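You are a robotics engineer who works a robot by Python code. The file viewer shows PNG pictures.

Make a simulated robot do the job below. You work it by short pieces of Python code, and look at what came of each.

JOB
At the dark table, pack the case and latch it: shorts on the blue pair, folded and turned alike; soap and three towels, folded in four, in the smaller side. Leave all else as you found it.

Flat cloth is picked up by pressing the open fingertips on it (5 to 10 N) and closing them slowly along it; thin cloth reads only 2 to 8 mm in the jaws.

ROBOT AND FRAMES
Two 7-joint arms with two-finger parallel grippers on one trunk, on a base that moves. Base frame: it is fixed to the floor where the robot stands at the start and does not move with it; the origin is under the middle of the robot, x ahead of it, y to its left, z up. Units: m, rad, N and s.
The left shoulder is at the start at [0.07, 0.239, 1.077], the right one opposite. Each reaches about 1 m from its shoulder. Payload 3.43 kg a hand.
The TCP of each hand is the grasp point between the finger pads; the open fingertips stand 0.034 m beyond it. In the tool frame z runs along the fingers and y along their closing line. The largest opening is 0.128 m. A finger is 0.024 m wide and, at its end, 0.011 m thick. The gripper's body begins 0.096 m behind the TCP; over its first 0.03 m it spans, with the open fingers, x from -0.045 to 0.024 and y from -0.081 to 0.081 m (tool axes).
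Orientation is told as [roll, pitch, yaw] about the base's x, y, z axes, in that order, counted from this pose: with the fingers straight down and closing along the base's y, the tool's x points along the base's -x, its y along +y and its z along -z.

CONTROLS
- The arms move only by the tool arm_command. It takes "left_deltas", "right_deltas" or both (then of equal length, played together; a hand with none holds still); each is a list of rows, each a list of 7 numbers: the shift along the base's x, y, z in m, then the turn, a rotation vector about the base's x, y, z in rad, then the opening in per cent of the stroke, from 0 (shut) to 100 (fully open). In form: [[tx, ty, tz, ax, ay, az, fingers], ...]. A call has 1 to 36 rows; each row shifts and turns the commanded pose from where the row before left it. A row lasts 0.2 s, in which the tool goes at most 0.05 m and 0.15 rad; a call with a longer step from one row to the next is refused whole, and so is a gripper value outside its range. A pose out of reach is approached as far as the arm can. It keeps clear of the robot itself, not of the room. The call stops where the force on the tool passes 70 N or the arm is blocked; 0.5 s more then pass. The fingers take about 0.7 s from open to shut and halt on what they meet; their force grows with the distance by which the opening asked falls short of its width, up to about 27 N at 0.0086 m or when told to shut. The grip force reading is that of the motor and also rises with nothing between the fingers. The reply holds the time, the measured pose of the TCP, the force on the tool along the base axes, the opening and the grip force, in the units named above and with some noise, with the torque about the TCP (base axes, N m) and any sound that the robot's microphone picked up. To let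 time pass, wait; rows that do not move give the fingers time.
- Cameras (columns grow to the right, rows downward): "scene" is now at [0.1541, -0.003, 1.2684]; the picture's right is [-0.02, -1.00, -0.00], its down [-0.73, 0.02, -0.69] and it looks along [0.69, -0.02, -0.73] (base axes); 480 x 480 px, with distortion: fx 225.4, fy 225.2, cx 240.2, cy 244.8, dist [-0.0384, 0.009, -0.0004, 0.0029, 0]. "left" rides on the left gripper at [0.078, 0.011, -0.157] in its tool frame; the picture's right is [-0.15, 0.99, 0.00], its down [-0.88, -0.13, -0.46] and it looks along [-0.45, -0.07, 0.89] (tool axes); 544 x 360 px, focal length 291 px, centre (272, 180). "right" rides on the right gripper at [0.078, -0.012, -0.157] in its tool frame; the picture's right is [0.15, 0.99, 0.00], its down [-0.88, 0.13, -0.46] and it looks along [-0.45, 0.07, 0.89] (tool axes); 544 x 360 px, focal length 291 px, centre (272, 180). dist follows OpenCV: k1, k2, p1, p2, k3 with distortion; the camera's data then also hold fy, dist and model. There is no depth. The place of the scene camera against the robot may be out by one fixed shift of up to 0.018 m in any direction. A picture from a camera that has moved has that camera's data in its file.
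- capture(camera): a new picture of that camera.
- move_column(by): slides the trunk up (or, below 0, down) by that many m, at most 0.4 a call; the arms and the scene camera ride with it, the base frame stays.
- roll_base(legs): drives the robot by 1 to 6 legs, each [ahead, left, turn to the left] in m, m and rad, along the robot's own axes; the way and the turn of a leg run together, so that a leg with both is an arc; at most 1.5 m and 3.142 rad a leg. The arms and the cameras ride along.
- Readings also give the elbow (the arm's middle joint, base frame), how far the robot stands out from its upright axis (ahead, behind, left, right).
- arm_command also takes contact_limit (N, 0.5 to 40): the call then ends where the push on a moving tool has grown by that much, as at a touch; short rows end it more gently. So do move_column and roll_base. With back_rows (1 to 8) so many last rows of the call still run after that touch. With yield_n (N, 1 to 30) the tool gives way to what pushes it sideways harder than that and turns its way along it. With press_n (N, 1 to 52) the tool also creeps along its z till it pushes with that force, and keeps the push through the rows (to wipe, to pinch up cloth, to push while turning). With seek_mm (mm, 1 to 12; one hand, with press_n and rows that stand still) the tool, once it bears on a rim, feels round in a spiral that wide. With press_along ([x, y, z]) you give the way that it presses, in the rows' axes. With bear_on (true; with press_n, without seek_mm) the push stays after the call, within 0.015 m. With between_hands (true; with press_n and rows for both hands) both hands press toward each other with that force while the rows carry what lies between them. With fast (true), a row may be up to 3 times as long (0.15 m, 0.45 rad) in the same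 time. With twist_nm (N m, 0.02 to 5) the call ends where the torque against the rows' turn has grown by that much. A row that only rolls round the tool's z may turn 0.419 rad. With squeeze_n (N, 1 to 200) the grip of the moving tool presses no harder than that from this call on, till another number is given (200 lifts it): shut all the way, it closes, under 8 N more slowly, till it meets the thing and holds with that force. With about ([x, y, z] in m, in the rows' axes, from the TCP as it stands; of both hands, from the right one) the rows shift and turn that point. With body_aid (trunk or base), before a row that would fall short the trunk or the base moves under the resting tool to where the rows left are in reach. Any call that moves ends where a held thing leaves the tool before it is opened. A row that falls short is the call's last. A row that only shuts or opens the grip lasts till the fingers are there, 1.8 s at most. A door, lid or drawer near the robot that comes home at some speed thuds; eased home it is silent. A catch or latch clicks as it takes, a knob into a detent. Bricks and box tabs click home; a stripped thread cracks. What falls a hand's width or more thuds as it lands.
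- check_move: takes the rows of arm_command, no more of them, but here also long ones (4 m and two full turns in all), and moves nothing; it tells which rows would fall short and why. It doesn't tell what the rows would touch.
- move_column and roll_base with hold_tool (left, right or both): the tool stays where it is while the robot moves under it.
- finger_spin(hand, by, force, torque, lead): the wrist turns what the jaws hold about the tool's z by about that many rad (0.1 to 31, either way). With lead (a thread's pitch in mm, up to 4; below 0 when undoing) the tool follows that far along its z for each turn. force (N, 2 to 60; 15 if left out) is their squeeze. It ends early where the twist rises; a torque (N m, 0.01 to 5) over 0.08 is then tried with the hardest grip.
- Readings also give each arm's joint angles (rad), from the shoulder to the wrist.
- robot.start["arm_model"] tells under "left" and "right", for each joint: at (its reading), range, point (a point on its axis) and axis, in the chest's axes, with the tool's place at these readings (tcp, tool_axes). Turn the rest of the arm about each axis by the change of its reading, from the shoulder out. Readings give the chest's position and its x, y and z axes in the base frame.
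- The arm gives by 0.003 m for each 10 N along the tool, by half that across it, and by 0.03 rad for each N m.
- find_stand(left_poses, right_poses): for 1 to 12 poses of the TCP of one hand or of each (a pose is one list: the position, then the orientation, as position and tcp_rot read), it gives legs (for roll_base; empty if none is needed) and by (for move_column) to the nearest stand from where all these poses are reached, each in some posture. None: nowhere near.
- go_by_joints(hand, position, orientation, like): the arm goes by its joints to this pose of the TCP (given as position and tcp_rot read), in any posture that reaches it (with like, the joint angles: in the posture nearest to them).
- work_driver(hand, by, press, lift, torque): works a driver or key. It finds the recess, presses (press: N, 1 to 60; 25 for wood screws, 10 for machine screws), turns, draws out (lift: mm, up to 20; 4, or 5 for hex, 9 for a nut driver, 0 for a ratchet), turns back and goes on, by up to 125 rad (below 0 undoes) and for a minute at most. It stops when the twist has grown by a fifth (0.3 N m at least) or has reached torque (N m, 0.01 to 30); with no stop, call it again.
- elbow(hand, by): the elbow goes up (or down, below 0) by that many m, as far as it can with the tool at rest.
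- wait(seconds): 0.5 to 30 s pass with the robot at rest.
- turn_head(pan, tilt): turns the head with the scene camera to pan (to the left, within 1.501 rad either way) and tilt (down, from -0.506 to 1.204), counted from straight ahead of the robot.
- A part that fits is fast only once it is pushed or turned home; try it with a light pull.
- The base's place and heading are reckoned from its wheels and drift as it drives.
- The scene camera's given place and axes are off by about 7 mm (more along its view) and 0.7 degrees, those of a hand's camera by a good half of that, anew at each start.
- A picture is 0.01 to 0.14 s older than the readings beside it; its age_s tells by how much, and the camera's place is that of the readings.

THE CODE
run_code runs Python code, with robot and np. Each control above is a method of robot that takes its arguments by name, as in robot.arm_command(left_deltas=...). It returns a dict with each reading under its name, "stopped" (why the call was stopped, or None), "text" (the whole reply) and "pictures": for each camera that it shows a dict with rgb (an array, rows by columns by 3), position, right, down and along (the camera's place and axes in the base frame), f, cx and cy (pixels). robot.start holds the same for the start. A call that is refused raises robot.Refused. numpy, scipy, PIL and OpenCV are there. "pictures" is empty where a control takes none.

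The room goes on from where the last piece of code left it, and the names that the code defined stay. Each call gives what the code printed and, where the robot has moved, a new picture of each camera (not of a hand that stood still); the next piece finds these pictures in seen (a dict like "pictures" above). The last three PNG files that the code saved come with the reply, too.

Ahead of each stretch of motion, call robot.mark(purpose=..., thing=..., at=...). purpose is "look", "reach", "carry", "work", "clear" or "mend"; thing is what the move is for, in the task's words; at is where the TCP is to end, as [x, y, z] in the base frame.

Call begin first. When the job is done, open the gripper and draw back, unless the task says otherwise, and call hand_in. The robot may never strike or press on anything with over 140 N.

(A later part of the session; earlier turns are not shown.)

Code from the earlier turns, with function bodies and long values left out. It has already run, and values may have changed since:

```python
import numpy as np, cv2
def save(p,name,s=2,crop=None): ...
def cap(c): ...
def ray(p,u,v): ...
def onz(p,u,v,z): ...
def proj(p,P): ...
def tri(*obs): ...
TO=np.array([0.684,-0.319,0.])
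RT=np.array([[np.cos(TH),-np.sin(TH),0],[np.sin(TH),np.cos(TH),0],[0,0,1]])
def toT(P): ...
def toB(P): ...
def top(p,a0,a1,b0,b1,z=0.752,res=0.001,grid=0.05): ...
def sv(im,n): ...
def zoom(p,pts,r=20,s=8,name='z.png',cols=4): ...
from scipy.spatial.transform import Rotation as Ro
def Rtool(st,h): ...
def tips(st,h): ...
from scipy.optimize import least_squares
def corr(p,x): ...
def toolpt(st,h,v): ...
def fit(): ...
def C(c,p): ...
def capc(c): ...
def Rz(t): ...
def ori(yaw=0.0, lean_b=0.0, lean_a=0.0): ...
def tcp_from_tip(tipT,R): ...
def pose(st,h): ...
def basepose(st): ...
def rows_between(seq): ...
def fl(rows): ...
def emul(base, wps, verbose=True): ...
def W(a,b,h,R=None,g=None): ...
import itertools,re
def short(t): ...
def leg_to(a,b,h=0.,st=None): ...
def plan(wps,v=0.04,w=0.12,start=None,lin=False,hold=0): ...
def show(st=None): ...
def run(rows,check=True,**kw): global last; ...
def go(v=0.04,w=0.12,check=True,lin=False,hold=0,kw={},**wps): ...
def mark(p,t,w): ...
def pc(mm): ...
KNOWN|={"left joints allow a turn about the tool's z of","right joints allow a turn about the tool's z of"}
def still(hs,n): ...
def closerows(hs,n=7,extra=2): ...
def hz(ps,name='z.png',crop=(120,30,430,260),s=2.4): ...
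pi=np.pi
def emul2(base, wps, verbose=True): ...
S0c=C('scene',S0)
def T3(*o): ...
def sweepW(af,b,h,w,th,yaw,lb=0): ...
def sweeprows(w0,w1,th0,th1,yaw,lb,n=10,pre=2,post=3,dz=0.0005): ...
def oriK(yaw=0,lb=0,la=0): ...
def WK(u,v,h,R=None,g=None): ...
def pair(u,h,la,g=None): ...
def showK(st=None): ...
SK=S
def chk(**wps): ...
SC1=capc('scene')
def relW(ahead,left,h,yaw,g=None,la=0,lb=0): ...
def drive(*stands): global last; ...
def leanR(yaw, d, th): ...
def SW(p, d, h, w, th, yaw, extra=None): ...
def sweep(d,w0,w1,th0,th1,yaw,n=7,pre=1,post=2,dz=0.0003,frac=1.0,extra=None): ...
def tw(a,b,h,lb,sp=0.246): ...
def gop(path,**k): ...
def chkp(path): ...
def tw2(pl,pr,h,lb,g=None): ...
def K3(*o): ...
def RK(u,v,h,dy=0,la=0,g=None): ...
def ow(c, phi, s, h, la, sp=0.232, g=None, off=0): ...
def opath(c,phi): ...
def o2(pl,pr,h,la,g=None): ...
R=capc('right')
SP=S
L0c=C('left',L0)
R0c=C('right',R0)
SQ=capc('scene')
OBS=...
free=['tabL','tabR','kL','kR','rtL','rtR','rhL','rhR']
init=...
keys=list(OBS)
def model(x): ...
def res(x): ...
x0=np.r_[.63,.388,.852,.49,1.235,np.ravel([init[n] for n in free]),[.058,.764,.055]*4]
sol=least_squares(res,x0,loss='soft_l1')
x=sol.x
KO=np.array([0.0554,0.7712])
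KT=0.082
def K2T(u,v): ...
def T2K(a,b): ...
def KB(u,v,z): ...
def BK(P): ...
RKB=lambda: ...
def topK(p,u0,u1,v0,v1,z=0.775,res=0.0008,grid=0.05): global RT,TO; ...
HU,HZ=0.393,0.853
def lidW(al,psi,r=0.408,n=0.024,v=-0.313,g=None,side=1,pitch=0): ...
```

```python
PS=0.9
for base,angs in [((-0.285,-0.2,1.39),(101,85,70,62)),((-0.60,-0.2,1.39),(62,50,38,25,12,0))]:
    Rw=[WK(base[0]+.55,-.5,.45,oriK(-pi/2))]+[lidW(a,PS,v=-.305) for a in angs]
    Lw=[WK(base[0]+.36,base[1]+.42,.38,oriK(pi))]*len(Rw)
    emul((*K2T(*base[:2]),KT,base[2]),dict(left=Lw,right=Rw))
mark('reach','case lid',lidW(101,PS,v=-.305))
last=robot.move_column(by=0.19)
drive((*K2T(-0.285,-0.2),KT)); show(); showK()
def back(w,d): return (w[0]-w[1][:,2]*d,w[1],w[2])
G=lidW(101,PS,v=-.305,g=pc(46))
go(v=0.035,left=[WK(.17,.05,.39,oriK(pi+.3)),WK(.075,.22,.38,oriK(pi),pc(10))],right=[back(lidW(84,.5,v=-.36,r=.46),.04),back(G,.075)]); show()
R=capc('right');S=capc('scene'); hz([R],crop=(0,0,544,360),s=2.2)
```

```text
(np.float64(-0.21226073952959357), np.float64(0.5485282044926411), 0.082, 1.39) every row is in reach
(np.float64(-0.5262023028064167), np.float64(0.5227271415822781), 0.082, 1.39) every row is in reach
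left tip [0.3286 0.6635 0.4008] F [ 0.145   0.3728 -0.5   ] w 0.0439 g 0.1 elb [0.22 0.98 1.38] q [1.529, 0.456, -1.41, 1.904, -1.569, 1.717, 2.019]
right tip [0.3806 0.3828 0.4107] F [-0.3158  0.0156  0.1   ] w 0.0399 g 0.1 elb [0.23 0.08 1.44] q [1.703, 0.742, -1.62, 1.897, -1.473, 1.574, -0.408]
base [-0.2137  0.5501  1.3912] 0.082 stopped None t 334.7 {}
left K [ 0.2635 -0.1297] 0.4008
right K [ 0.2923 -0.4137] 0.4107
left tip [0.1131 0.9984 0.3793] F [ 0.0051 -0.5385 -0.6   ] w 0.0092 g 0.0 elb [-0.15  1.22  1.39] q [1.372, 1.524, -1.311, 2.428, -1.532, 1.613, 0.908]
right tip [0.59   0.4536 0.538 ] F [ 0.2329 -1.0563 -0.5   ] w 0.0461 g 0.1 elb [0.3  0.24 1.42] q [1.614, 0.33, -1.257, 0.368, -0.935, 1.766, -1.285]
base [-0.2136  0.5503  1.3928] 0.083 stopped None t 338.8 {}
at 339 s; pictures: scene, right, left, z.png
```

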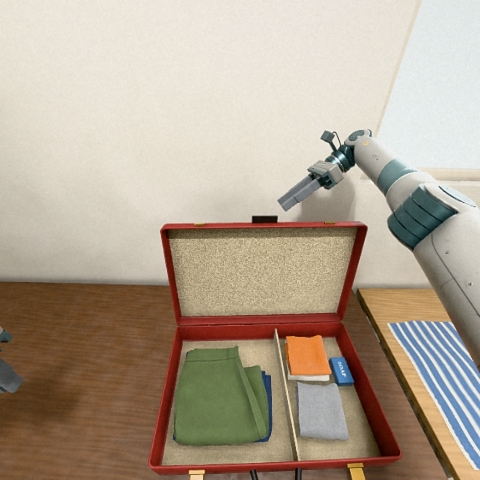

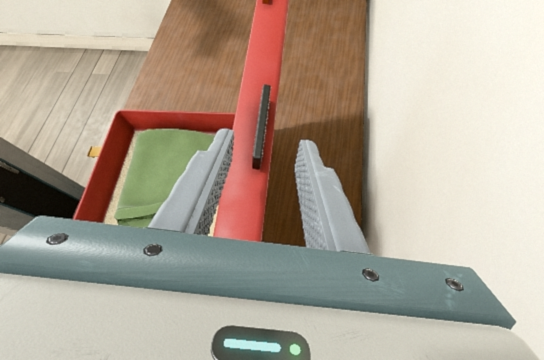

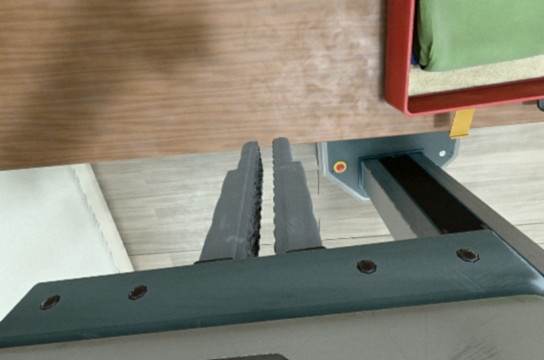

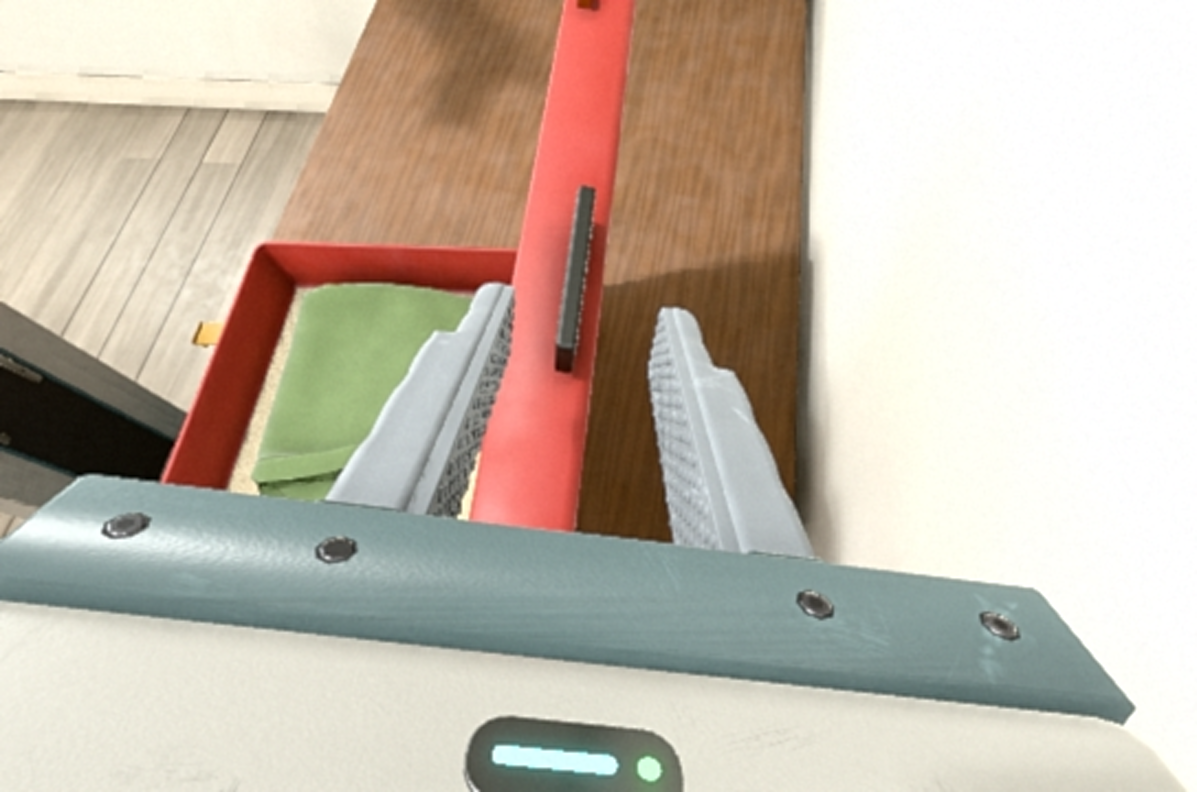

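```python
def lidc(X,al=101):
    k=BK(X); al=np.radians(al); d=np.array([k[0]-HU,k[2]-HZ])
    return np.array([d@[-np.cos(al),np.sin(al)],d@[np.sin(al),np.cos(al)],k[1]])
def LP(r,n,v,al=101):
    al=np.radians(al); return KB(HU-r*np.cos(al)+n*np.sin(al),v,HZ+r*np.sin(al)+n*np.cos(al))
zoom(None,[(R,267,87),(R,257,162),(S,252,219),(S,277,219)],r=14,s=12)
for o in [((R,267.2,85),(S,251.8,215.8)),((R,257,157.8),(S,277.6,215.8)),((R,256.3,168.5),(S,277,223))]:
    X,e=tri(*o); print(lidc(X),e)
print('model',proj(R,[LP(.424,.024,-.274),LP(.424,.024,-.352),LP(.396,.024,-.352)]),proj(S,[LP(.424,.024,-.274),LP(.424,.024,-.352),LP(.396,.024,-.352)]))
# wall edges on the plane r=0.397
def onr(p,u,v,r):
    o,d=ray(p,u,v); a=lidc(o); b=lidc(o+d); return a+(b-a)*(r-a[0])/(b[0]-a[0])
for uv in [(214,236),(262,238),(235,110),(276,110)]: print(uv,onr(R,*uv,.396))
```

```text
[ 0.4243  0.022  -0.2739] [0.0012, 0.0012]
[ 0.4247  0.0212 -0.3524] [0.0001, 0.0001]
[ 0.4015  0.0215 -0.3516] [0.0007, 0.0007]
model [[269.799   84.3979]
 [260.4874 158.1536]
 [258.235  172.5573]] [[252.0759 215.9617]
 [277.3225 215.7596]
 [276.685  224.2881]]
(214, 236) [ 0.396  -0.0052 -0.4138]
(262, 238) [ 0.396   0.0339 -0.4108]
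(235, 110) [ 0.396  -0.0066 -0.2875]
(276, 110) [ 0.396   0.0338 -0.2802]
at 339 s; pictures: z.png
```

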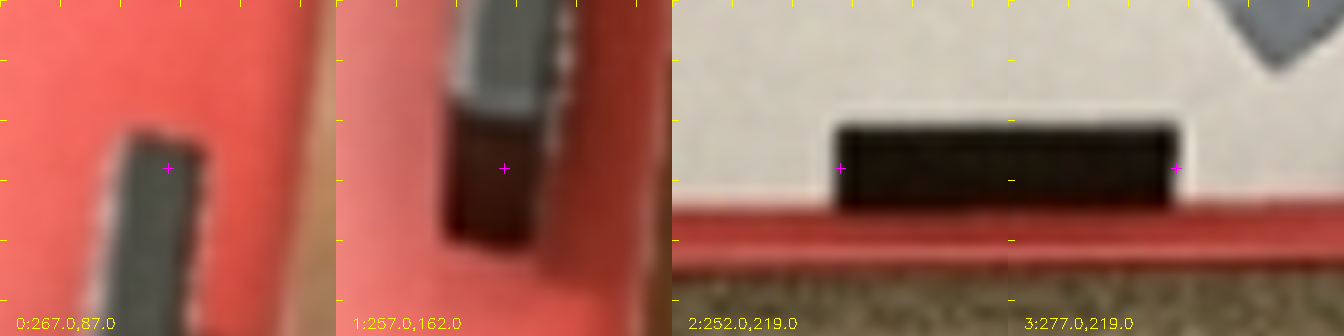

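```python
Xt=LP(.4245,.0215,-.313); Xw=LP(.4005,.0215,-.313)
HU,HZ=0.3955,0.8545; A0=100.1
print(lidc(Xt,A0),lidc(Xw,A0))
rw_,nt,_=lidc(Xw,A0)
def LW(al,g=None,dr=0,dn=0): return lidW(al,PS,r=rw_+.0128+dr,n=nt+dn,v=-.305,g=g)
def showL(al):
    p,R_,g=pose(last,'right'); F=np.array(last['right_ft_force'])@RKB(); a=np.radians(al)
    print('al',al,'tip',lidc(p+R_[:,2]*.034,al),'F r,n,v',np.array([F@[-np.cos(a),0,np.sin(a)],F@[np.sin(a),0,np.cos(a)],F[1]]).round(1),'M',np.array(last['right_moment'])@RKB(),'w',last['right_gripper_width'],last['right_grasp_force'],last['right_joint angles'],last['stopped'])
go(v=0.02,right=[LW(A0,pc(36))]); showL(A0)
mark('work','case lid',LW(0))
run({'right':[[0.]*7]*3},check=False,squeeze_n=22); showL(A0)
go(v=0.015,w=0.05,right=[LW(a) for a in (95,90)]); showL(90)
R=capc('right'); hz([R])
```

```text
[ 0.4222  0.026  -0.313 ] [ 0.3982  0.0256 -0.313 ]
al 100.1 tip [ 0.4099  0.0227 -0.3067] F r,n,v [-0.4  1.1 -1.2] M [0.2586 0.0743 0.09  ] w 0.036 0.0 [1.501, 0.435, -1.241, 0.778, -0.937, 1.531, -1.11] None
extra {'left_mean force': [0.45, -0.42, 0.01], 'right_mean force': [2.38, -0.23, -0.99]}
al 100.1 tip [ 0.4104  0.0235 -0.3069] F r,n,v [ 0.   3.7 -1.2] M [0.2681 0.0252 0.17  ] w 0.0078 22.8 [1.503, 0.438, -1.241, 0.787, -0.941, 1.525, -1.114] None
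al 90 tip [ 0.4105  0.0244 -0.3068] F r,n,v [-0.9  3.2 -4.1] M [-0.15   -0.1939  0.31  ] w 0.0078 23.3 [1.466, 0.698, -1.251, 1.377, -0.991, 1.241, -0.958] None
at 344 s; pictures: scene, right, z.png
```

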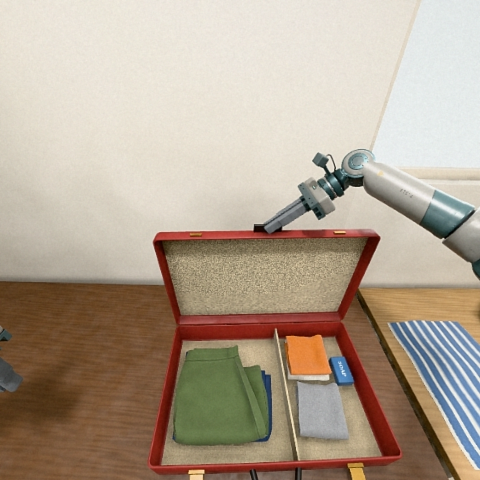

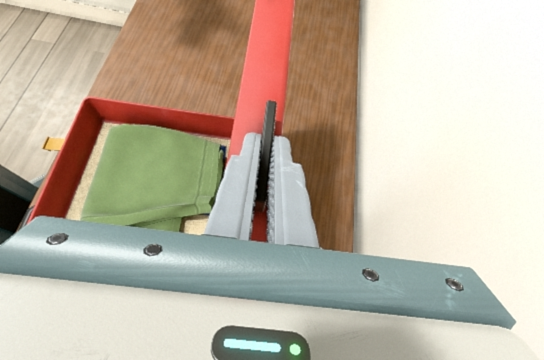

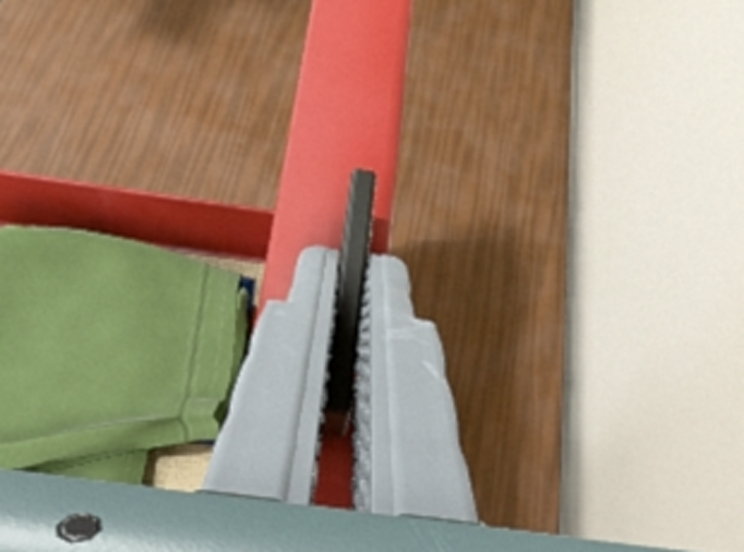

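```python
def LW(al,g=None,dr=0,dn=0,dv=0): return lidW(al,PS,r=rw_+.0128+dr,n=nt+dn,v=-.3075+dv,g=g)
go(v=0.025,w=0.07,right=[LW(a) for a in (83,76,69,62)]); showL(62)
```

```text
al 62 tip [ 0.4111  0.0264 -0.3063] F r,n,v [-0.9  1.4  0.9] M [-0.2312 -0.1322 -0.09  ] w 0.0078 23.2 [1.293, 1.14, -1.276, 2.346, -1.592, 0.689, -0.637] None
at 347 s; pictures: scene, right
```

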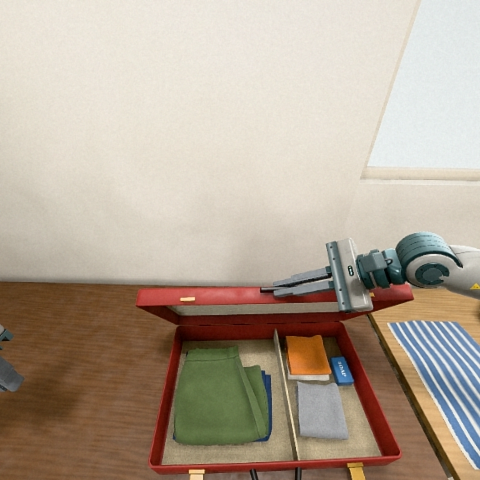

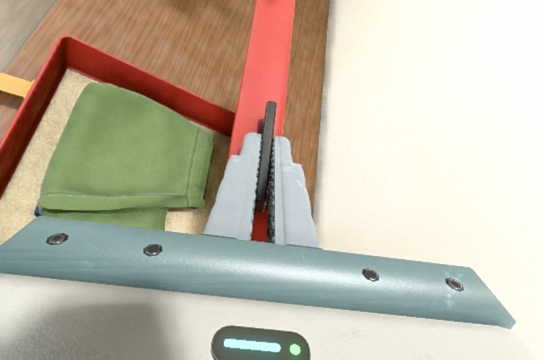

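```python
last=robot.roll_base(legs=[leg_to(*K2T(-0.59,-0.2),KT)],hold_tool='right'); show(); showL(62)
last=robot.turn_head(pan=-0.1,tilt=0.8)
R=capc('right'); hz([R])
```

```text
left tip [-0.1856  0.9713  0.3793] F [-0.1088 -0.2796 -0.9   ] w 0.0092 g 0.0 elb [-0.44  1.19  1.39] q [1.374, 1.522, -1.309, 2.426, -1.531, 1.616, 0.908]
right tip [0.3083 0.4856 0.4737] F [ 0.2794 -2.0401 -1.    ] w 0.0078 g 23.6 elb [-0.04  0.1   1.32] q [1.353, 0.614, -1.171, 1.218, -1.154, 0.997, -1.417]
base [-0.5099  0.5192  1.3917] 0.083 stopped None t 353.2 {}
al 62 tip [ 0.4105  0.0293 -0.3053] F r,n,v [-0.9 -0.4 -2.1] M [ 0.3859 -0.1211  0.51  ] w 0.0078 23.6 [1.353, 0.614, -1.171, 1.218, -1.154, 0.997, -1.417] None
at 354 s; pictures: scene, left, z.png
```

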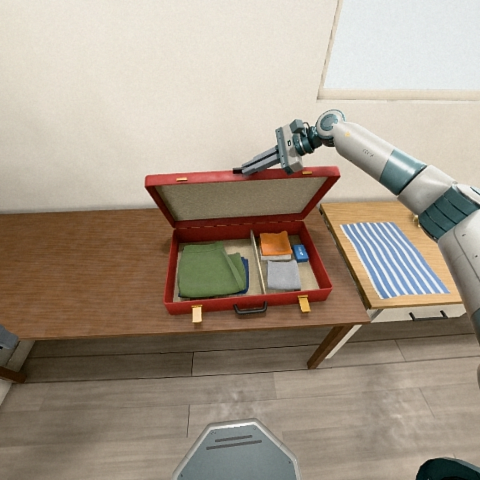

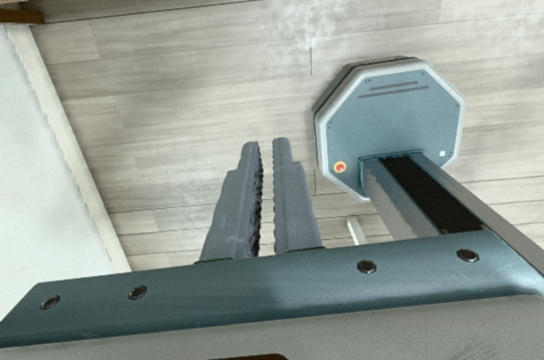

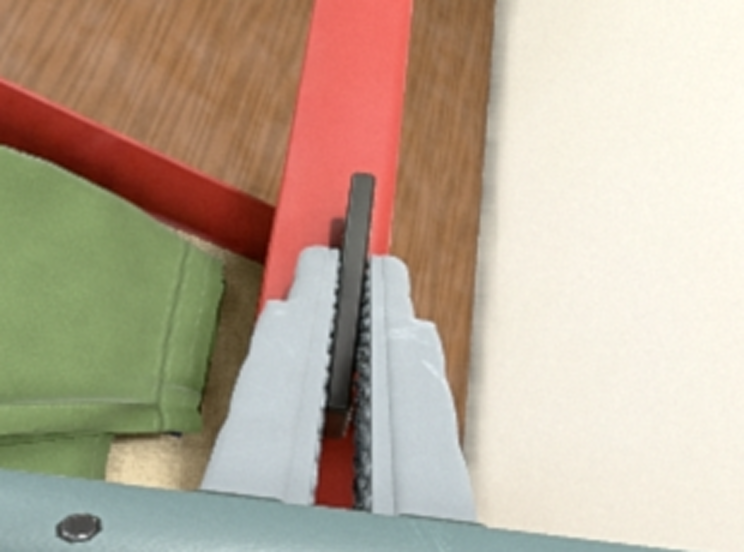

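```python
S=capc('scene')
sv(np.hstack([topK(S,-0.1,0.2,-0.68,0.05,z=.852,res=0.0008)]),'t2.png')
go(v=0.025,w=0.07,right=[LW(a) for a in (54,46,38,30)]); showL(30)
R=capc('right'); hz([R])
```

```text
al 30 tip [ 0.4107  0.0256 -0.3052] F r,n,v [-2.5 -0.9  4.7] M [-0.0037 -0.0761  0.39  ] w 0.0078 22.7 [0.801, 0.956, -1.199, 1.976, -2.04, 0.223, -1.18] None
at 357 s; pictures: scene, right, t2.png, z.png
```

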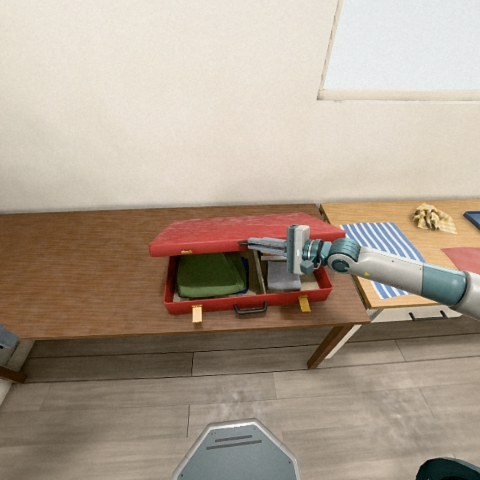

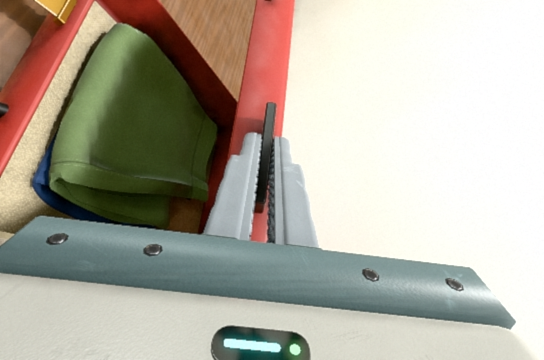

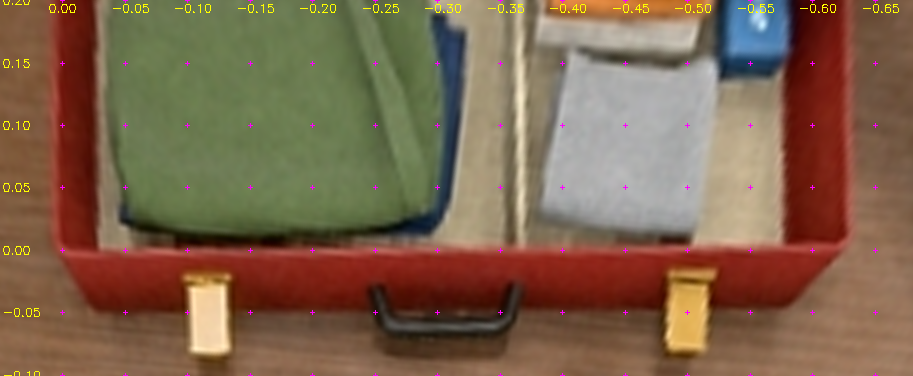

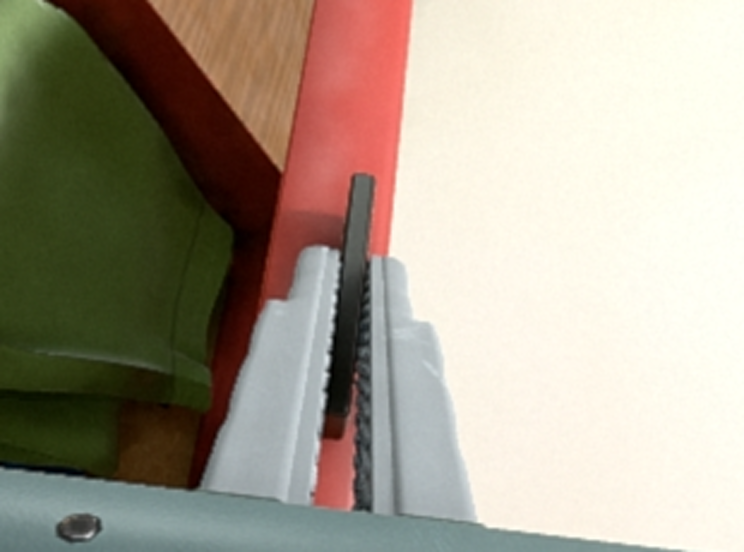

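```python
go(v=0.022,w=0.06,right=[LW(a,dv=.0025) for a in (23,16,10,4)]); showL(4); show()
go(v=0.006,right=[LW(a,dv=.0025) for a in (2,0,-1)],kw=dict(contact_limit=8)); showL(0); print({k:v for k,v in last.items() if k not in KNOWN})
R=capc('right');S=capc('scene'); hz([R],crop=(0,0,544,300),s=2.2); save(S,'z1.png',5,(150,220,370,350))
```

```text
al 4 tip [ 0.4109  0.0255 -0.3053] F r,n,v [-7.5 -2.9  4.1] M [-0.0696 -0.1886  0.55  ] w 0.0078 22.8 [0.377, 0.789, -1.194, 1.606, -2.515, -0.435, -1.438] None
left tip [-0.1855  0.972   0.3791] F [-0.3677 -0.3935 -0.4   ] w 0.0092 g 0.0 elb [-0.44  1.19  1.39] q [1.374, 1.52, -1.309, 2.424, -1.531, 1.616, 0.908]
right tip [0.0678 0.4659 0.1516] F [ 6.8818  4.7266 -3.4   ] w 0.0078 g 22.8 elb [-0.27  0.02  1.1 ] q [0.377, 0.789, -1.194, 1.606, -2.515, -0.435, -1.438]
base [-0.5097  0.5192  1.3918] 0.083 stopped None t 359.5 {}
extra {'stopped in row 7 (right hand)': "the force on the tool changed by as much as was asked; the commanded pose now lies on the row's line, as far along as the tool got"}
STOPPED stopped in row 7 (right hand): the force on the tool changed by as much as was asked; the commanded pose now lies on the row's line, as far along as the tool got
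al 0 tip [ 0.4107  0.0283 -0.3054] F r,n,v [-3.8 -0.2  2.9] M [-0.1745  0.0071  0.21  ] w 0.0078 23.3 [0.389, 0.744, -1.258, 1.485, -2.498, -0.569, -1.515] stopped in row 7 (right hand): the force on the tool changed by as much as was asked; the commanded pose now lies on the row's line, as far along as the tool got
{'stopped in row 7 (right hand)': "the force on the tool changed by as much as was asked; the commanded pose now lies on the row's line, as far along as the tool got"}
at 362 s; pictures: scene, right, z.png, z1.png
```

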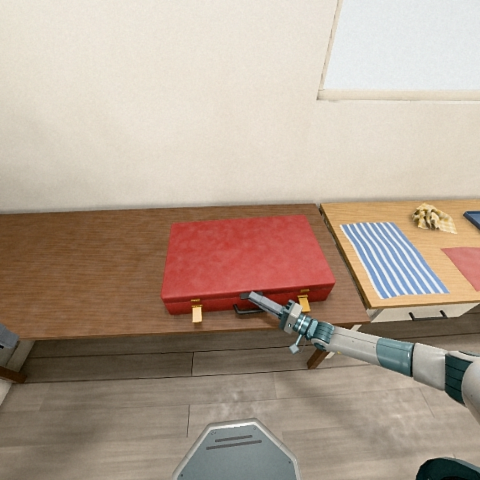

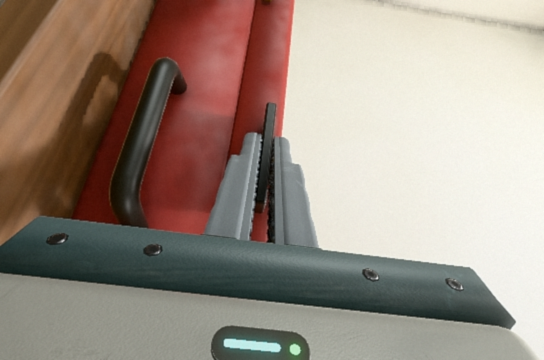

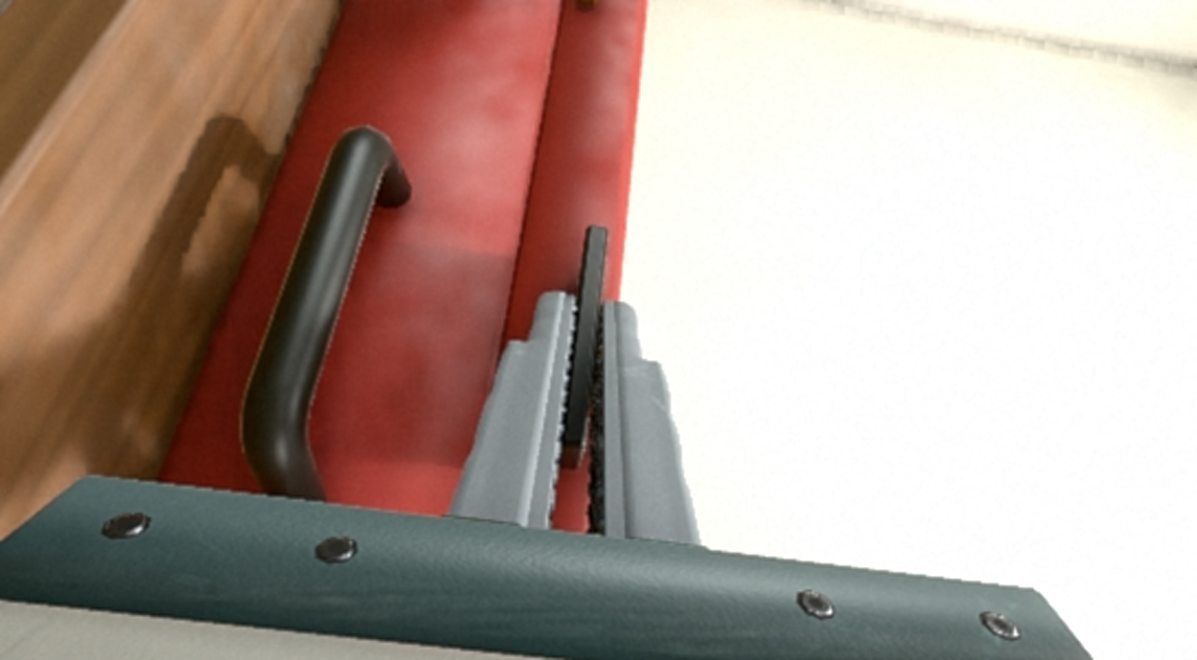

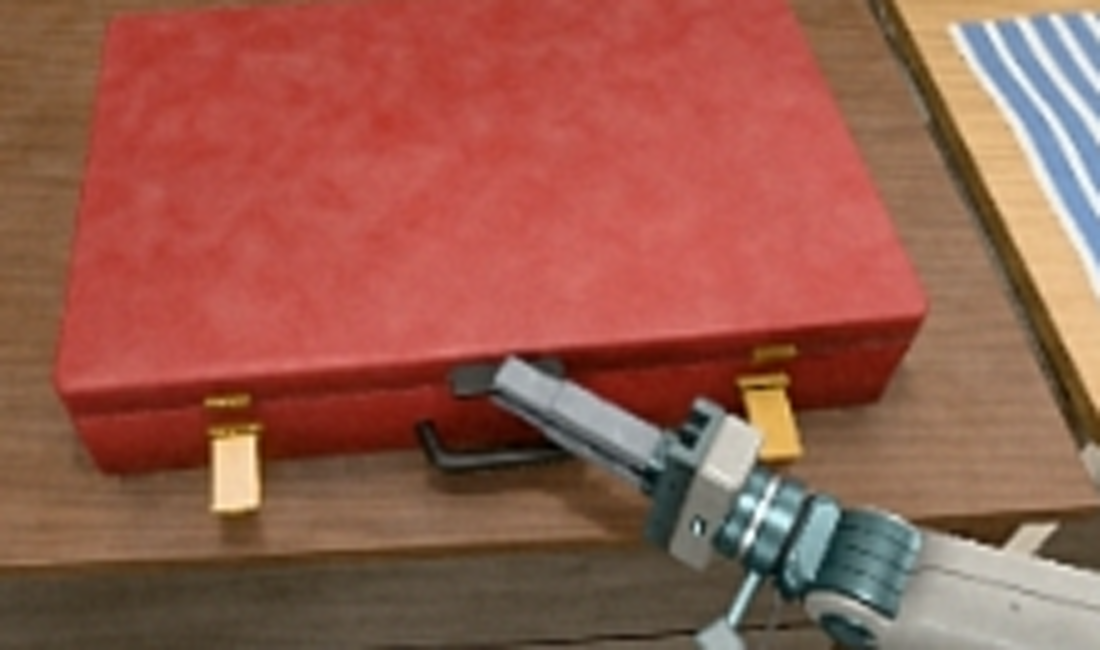

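```python
def fwdR(beta,psi=0.):
    z=np.array([np.cos(beta)*np.cos(psi),np.cos(beta)*np.sin(psi),-np.sin(beta)]); x=np.array([-np.sin(psi),np.cos(psi),0]); y=np.cross(z,x)
    return RKB()@np.stack([x,y,z],1)
def FW(u,v,z,beta=0.21,g=None,psi=0.):
    R_=fwdR(beta,psi); return (KB(u,v,z)-R_[:,2]*0.034,R_,g)
cur=pose(last,'right')
mark('clear','case lid',back(cur,.08))
run({'right':[[0.]*6+[pc(28)]]*2},check=False,squeeze_n=200)
b1=back((cur[0],cur[1],None),.07)
mark('reach','right latch',FW(-.10,-.515,.795))
go(v=0.03,w=0.12,right=[b1,FW(-.12,-.45,.84,.15,pc(8),.4),FW(-.105,-.513,.797,.21,0)],
   left=[WK(-.15,.12,.34,oriK(pi),0),WK(-.03,-.1,.26,oriK(pi,0,-.1)),WK(.06,-.26,.165,oriK(pi,0.05,-.1))]); show()
R=capc('right');S=capc('scene');L=capc('left'); hz([R],crop=(100,0,450,260),s=3.5); save(S,'z1.png',5,(150,220,370,350))
```

```text
extra {'left_mean force': [0.69, 0.18, -0.42], 'right_mean force': [2.42, 1.1, -0.06]}
left tip [0.1368 0.5173 0.1649] F [ 0.  0. -1.] w 0.0 g 21.1 elb [-0.07  0.82  1.23] q [1.185, 0.12, -1.515, 1.323, -2.025, 1.405, 1.218]
right tip [-0.0061  0.2525  0.04  ] F [2.1749 1.7292 1.    ] w 0.0 g 20.8 elb [-0.52  0.08  1.03] q [-0.379, 0.52, -0.452, 1.688, -1.663, -0.534, -2.595]
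base [-0.5097  0.5192  1.3923] 0.083 stopped None t 368.4 {}
at 368 s; pictures: scene, right, left, z.png, z1.png
```

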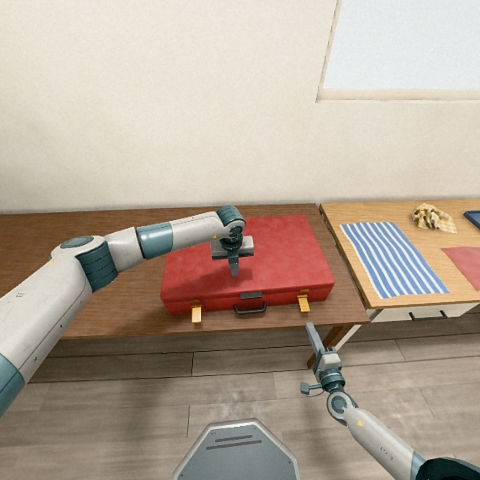

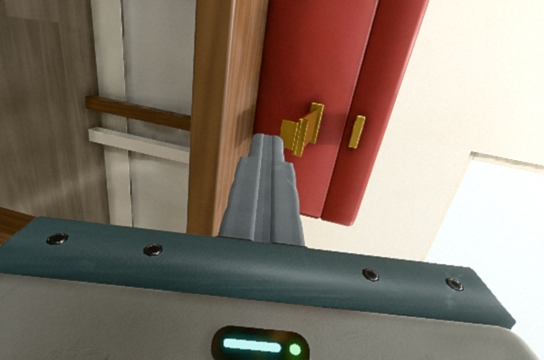

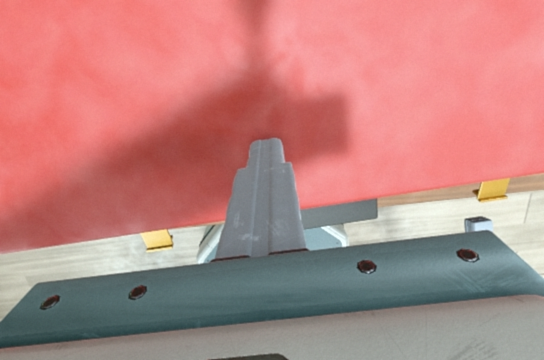

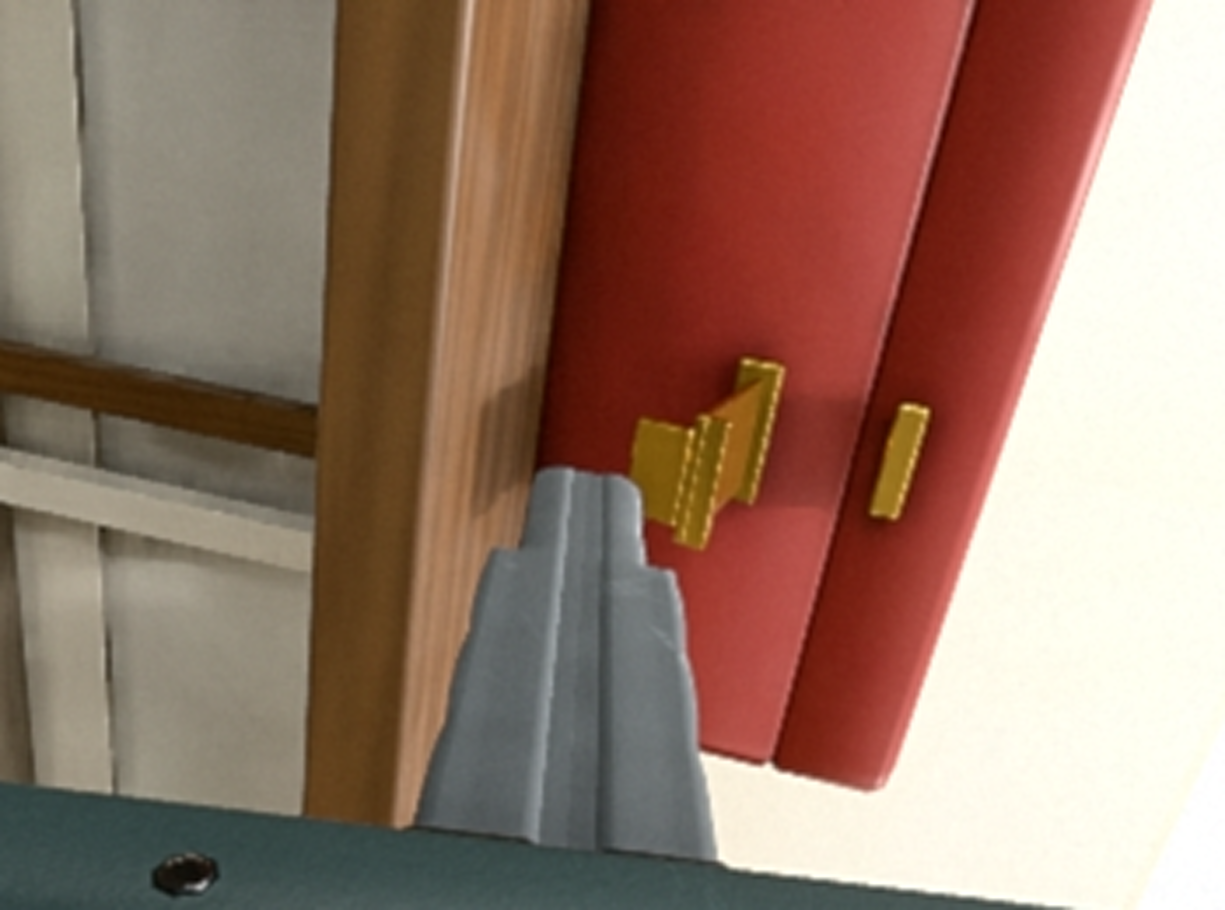

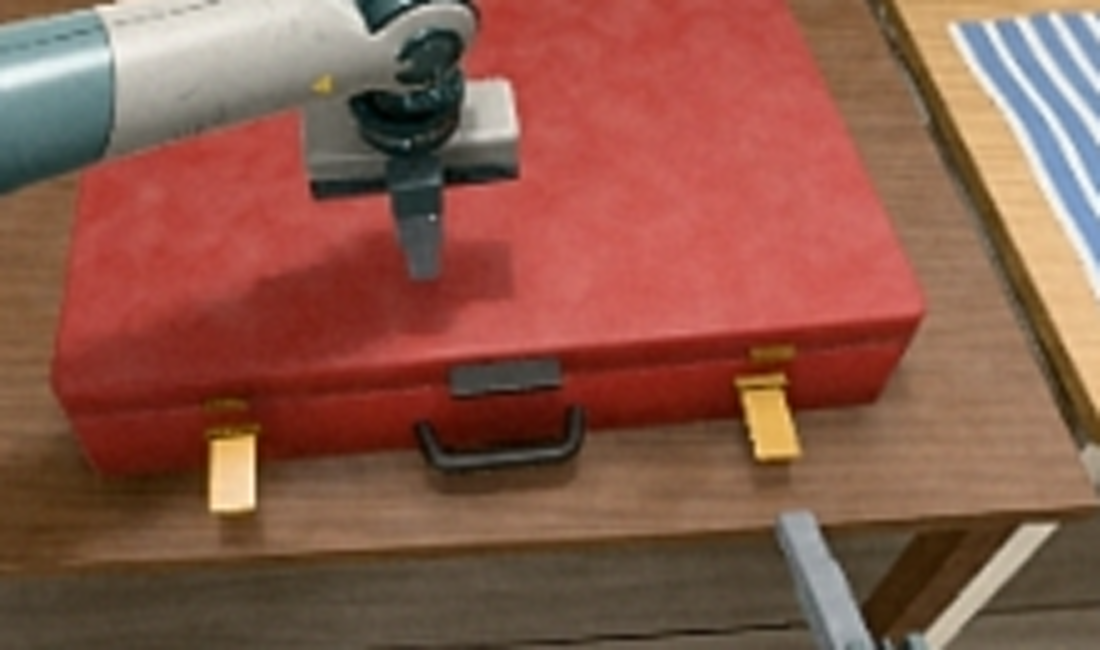

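```python
def K3(*o):
    X,e=tri(*o); return BK(X),e
def onv(p,u,v,vv):
    o,d=ray(p,u,v); a=BK(o); b=BK(o+d); return a+(b-a)*(vv-a[1])/(b[1]-a[1])
print('hinge L',K3((R,317.7,102.9),(S,297,296.2)),'R',K3((R,309.7,143),(S,307.4,295.6)))
print('bar L',K3((R,304.3,118.9),(S,301.2,312)),'R',K3((R,297.1,156.3),(S,310.4,311.4)))
print('bar L by hands',K3((R,304.3,118.9),(L,478,199)),'R',K3((R,297.1,156.3),(L,506,194)))
print('keeper L',K3((R,361.4,116),(S,300.4,290.6)),'R',K3((R,352.3,148),(S,308.8,290.2)))
print('lip',onv(R,282,120,-.5),onv(R,298,122.5,-.5))
print('left latch bar',toT(onz(L,146,249,.812)),BK(onz(L,146,249,.812)),BK(onz(L,172,245,.812)),BK(onz(S,192.2,322.5,.812)),BK(onz(S,201.2,322.3,.812)))
zoom(None,[(L,160,240),(L,492,190),(R,302,130)],r=36,s=6,cols=3)
```

```text
hinge L (array([-0.004 , -0.494 ,  0.8237]), [0.0004, 0.0004]) R (array([-0.0058, -0.5346,  0.8244]), [0.0002, 0.0002])
bar L (array([-0.0666, -0.4949,  0.8176]), [0.0006, 0.0006]) R (array([-0.0677, -0.5278,  0.8181]), [0.0007, 0.0007])
bar L by hands (array([-0.063 , -0.4958,  0.817 ]), [0.0007, 0.0007]) R (array([-0.062 , -0.5288,  0.8171]), [0.0009, 0.0009])
keeper L (array([-0.0062, -0.4978,  0.867 ]), [0.0004, 0.0004]) R (array([-0.0077, -0.5297,  0.8669]), [0.0, 0.0])
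lip [-0.0662 -0.5     0.8003] [-0.064  -0.5     0.8132]
left latch bar [-0.004   0.6745  0.812 ] [-0.0671 -0.0915  0.812 ] [-0.0669 -0.1241  0.812 ] [-0.0661 -0.0975  0.812 ] [-0.0682 -0.1296  0.812 ]
at 368 s; pictures: z.png
```

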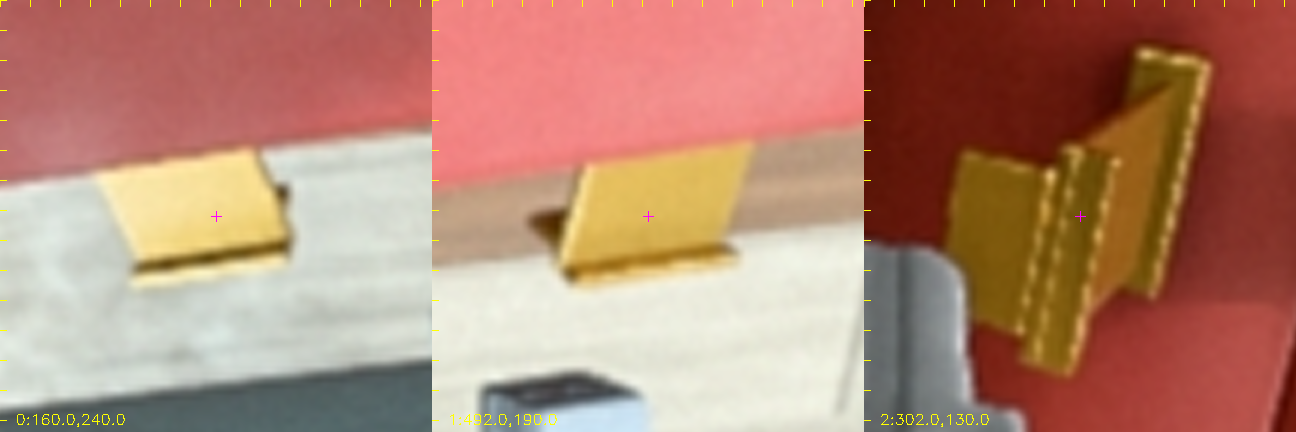

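```python
mark('work','right latch',FW(-.012,-.512,.853))
go(v=0.018,left=[WK(.06,-.26,.155,oriK(pi,0.05,-.1)),WK(.06,-.26,.146,oriK(pi,0.05,-.1))],right=[FW(-.08,-.512,.784),FW(-.045,-.512,.781)]); show()
run(still(['left'],6),check=False,press_n=20,bear_on=True); show()
def showF():
    p,R_,g=pose(last,'right'); print('tip',BK(p+R_[:,2]*.034),'F',np.array(last['right_ft_force'])@RKB(),'left F',np.array(last['left_ft_force'])@RKB(),{k:v for k,v in last.items() if k not in KNOWN})
go(v=0.012,right=[FW(-.045,-.512,.826),FW(-.037,-.512,.841),FW(-.027,-.512,.848)]); showF()
R=capc('right'); hz([R],crop=(170,40,400,240),s=4)
```

```text
left tip [0.1359 0.517  0.1458] F [ 0.0518  0.409  -0.9   ] w 0.0 g 21.0 elb [-0.07  0.81  1.22] q [1.162, 0.113, -1.527, 1.299, -2.042, 1.379, 1.21]
right tip [0.0525 0.2569 0.024 ] F [1.8279 1.113  0.9   ] w 0.0 g 21.5 elb [-0.47  0.1   1.01] q [-0.241, 0.483, -0.468, 1.557, -1.662, -0.483, -2.573]
base [-0.5097  0.5192  1.3923] 0.083 stopped None t 369.6 {}
extra {'left_mean force': [-3.06, 1.58, 12.87], 'left_still pressing with': 20, 'right_mean force': [1.46, 1.71, 1.29]}
left tip [0.1363 0.5169 0.14  ] F [-4.3851  4.1738 20.2   ] w 0.0 g 21.4 elb [-0.07  0.81  1.22] q [1.154, 0.103, -1.527, 1.265, -2.039, 1.367, 1.187]
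right tip [0.0517 0.2576 0.0243] F [2.0298 1.3564 1.5   ] w 0.0 g 20.9 elb [-0.47  0.1   1.01] q [-0.237, 0.482, -0.468, 1.552, -1.66, -0.482, -2.573]
base [-0.5098  0.5193  1.3924] 0.083 stopped None t 371.1 {}
extra {'left_still pressing with': 20}
tip [-0.0268 -0.5123  0.8482] F [1.4562 1.8492 0.8   ] left F [-4.2084  4.6065 19.3   ] {'left_still pressing with': 20}
at 373 s; pictures: scene, right, left, z.png
```

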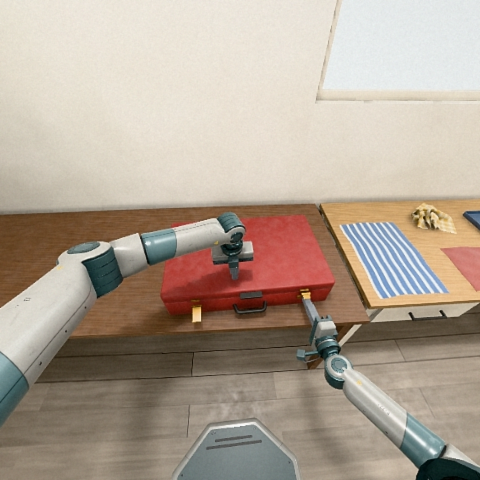

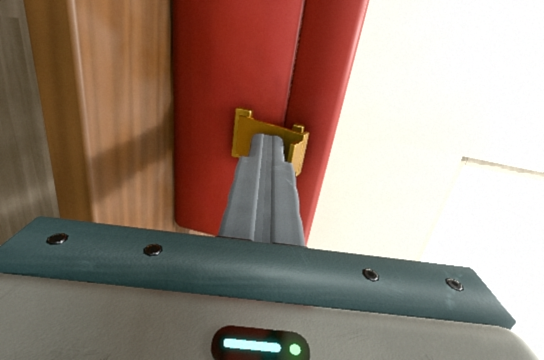

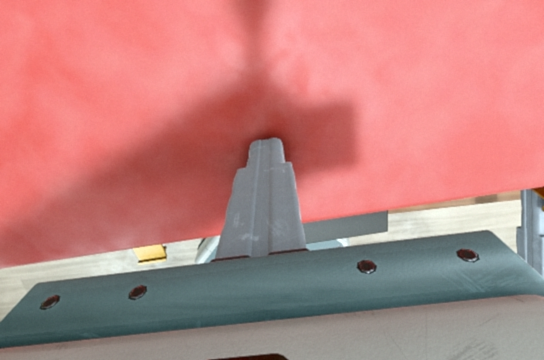

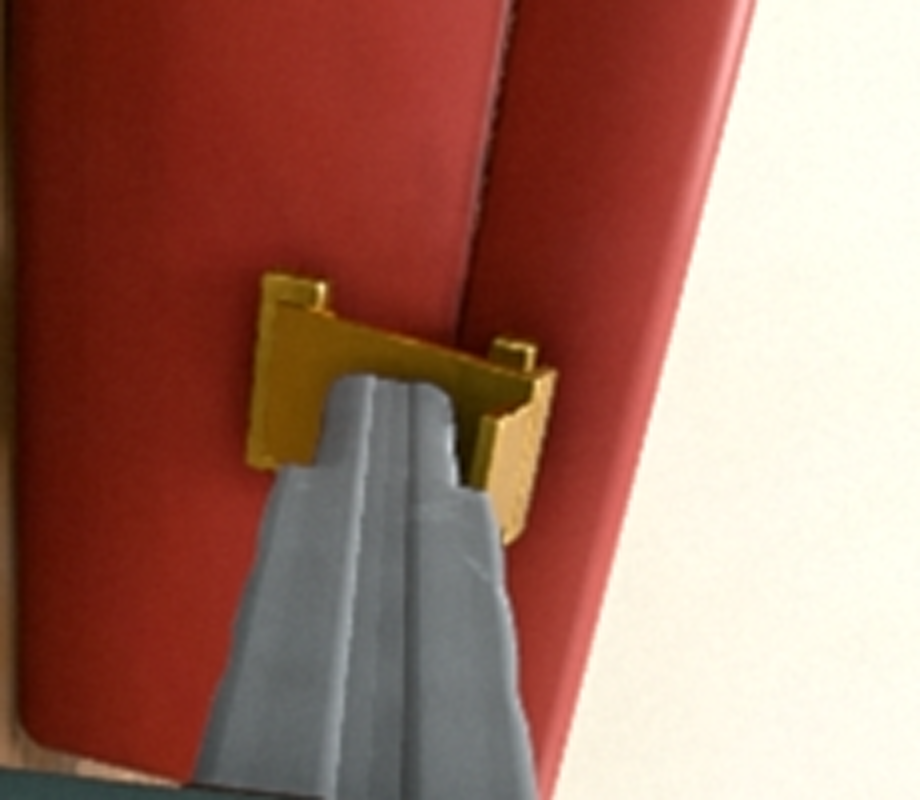

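```python
go(v=0.003,right=[FW(-.016,-.512,.853),FW(.002,-.512,.854)],kw=dict(contact_limit=25)); showF(); print(last['text'][:200])
R=capc('right'); hz([R],crop=(170,40,400,240),s=4)
```

```text
extra {'left_still pressing with': 20, 'heard': 'click', 'stopped in row 10 (right hand)': "the force on the tool changed by as much as was asked; the commanded pose now lies on the row's line, as far along as the tool got"}
STOPPED stopped in row 10 (right hand): the force on the tool changed by as much as was asked; the commanded pose now lies on the row's line, as far along as the tool got
tip [-0.0165 -0.5123  0.8516] F [-2.4062 -0.8307  0.6   ] left F [-4.3858  4.4704 20.8   ] {'left_still pressing with': 20, 'heard': 'click', 'stopped in row 10 (right hand)': "the force on the tool changed by as much as was asked; the commanded pose now lies on the row's line, as far along as the tool got"}
time_s: 375.9
left_position: [0.6201, 0.2122, 0.9308]
left_tcp_rot: [0.049, 0.094, -2.688]
left_ft_force: [-5.9, 2.1, 20.8]
left_still pressing with: 20
left_moment: [-0.14, 0.46, -0.06]
left_gripper_
at 376 s; pictures: scene, right, z.png
```

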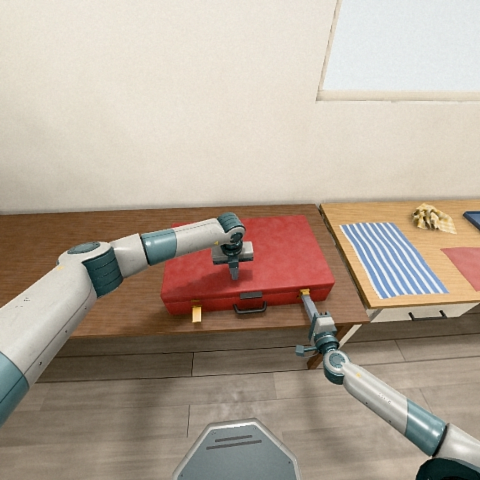

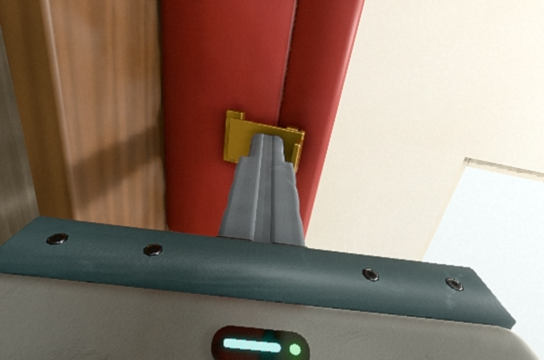

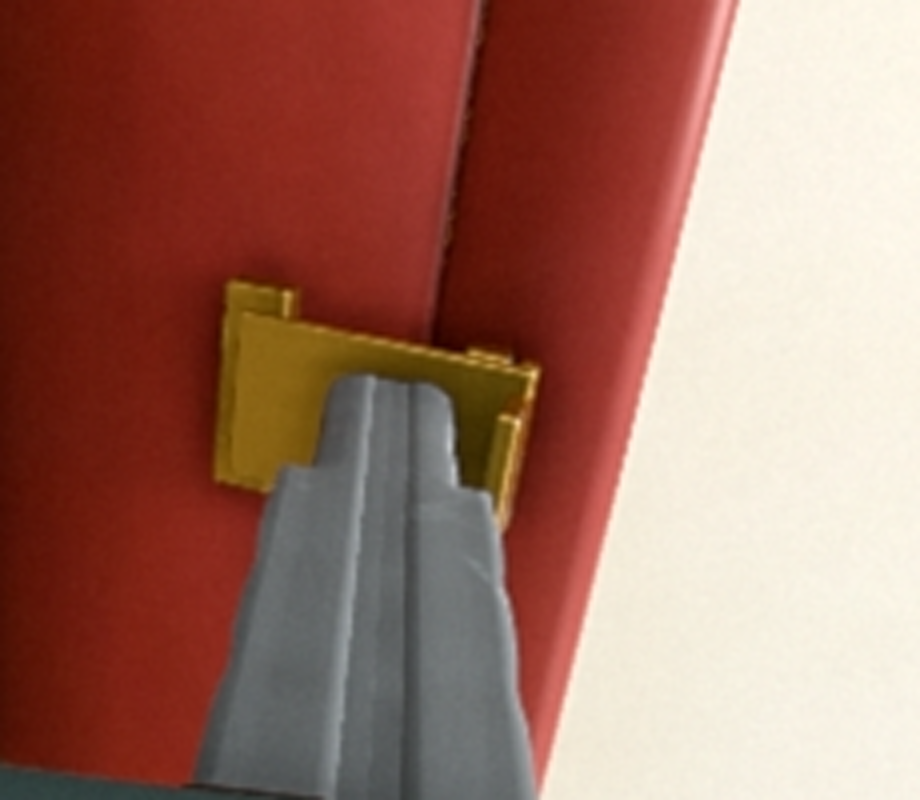

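```python
mark('reach','left latch',FW(-.045,-.11,.781))
go(v=0.03,right=[FW(-.07,-.508,.853),FW(-.115,-.42,.84),FW(-.12,-.2,.81),FW(-.10,-.11,.795)]); showF(); show()
R=capc('right');S=capc('scene');L=capc('left'); hz([R],crop=(100,0,450,260),s=3.5); save(S,'z1.png',5,(150,220,370,350))
```

```text
extra {'left_still pressing with': 20}
tip [-0.0997 -0.1099  0.797 ] F [2.4985 0.5633 0.9   ] left F [-3.2464  2.47   18.4   ] {'left_still pressing with': 20}
left tip [0.1364 0.5169 0.14  ] F [-3.4378  2.1958 18.4   ] w 0.0 g 21.0 elb [-0.07  0.81  1.22] q [1.152, 0.105, -1.527, 1.267, -2.04, 1.363, 1.189]
right tip [-0.035   0.6535  0.04  ] F [2.444 0.766 0.9  ] w 0.0 g 21.0 elb [-0.4   0.33  0.97] q [0.038, -0.014, -1.189, 1.297, -1.426, -1.143, -2.96]
base [-0.5097  0.5192  1.3929] 0.083 stopped None t 380.3 {}
at 380 s; pictures: scene, right, z.png, z1.png
```

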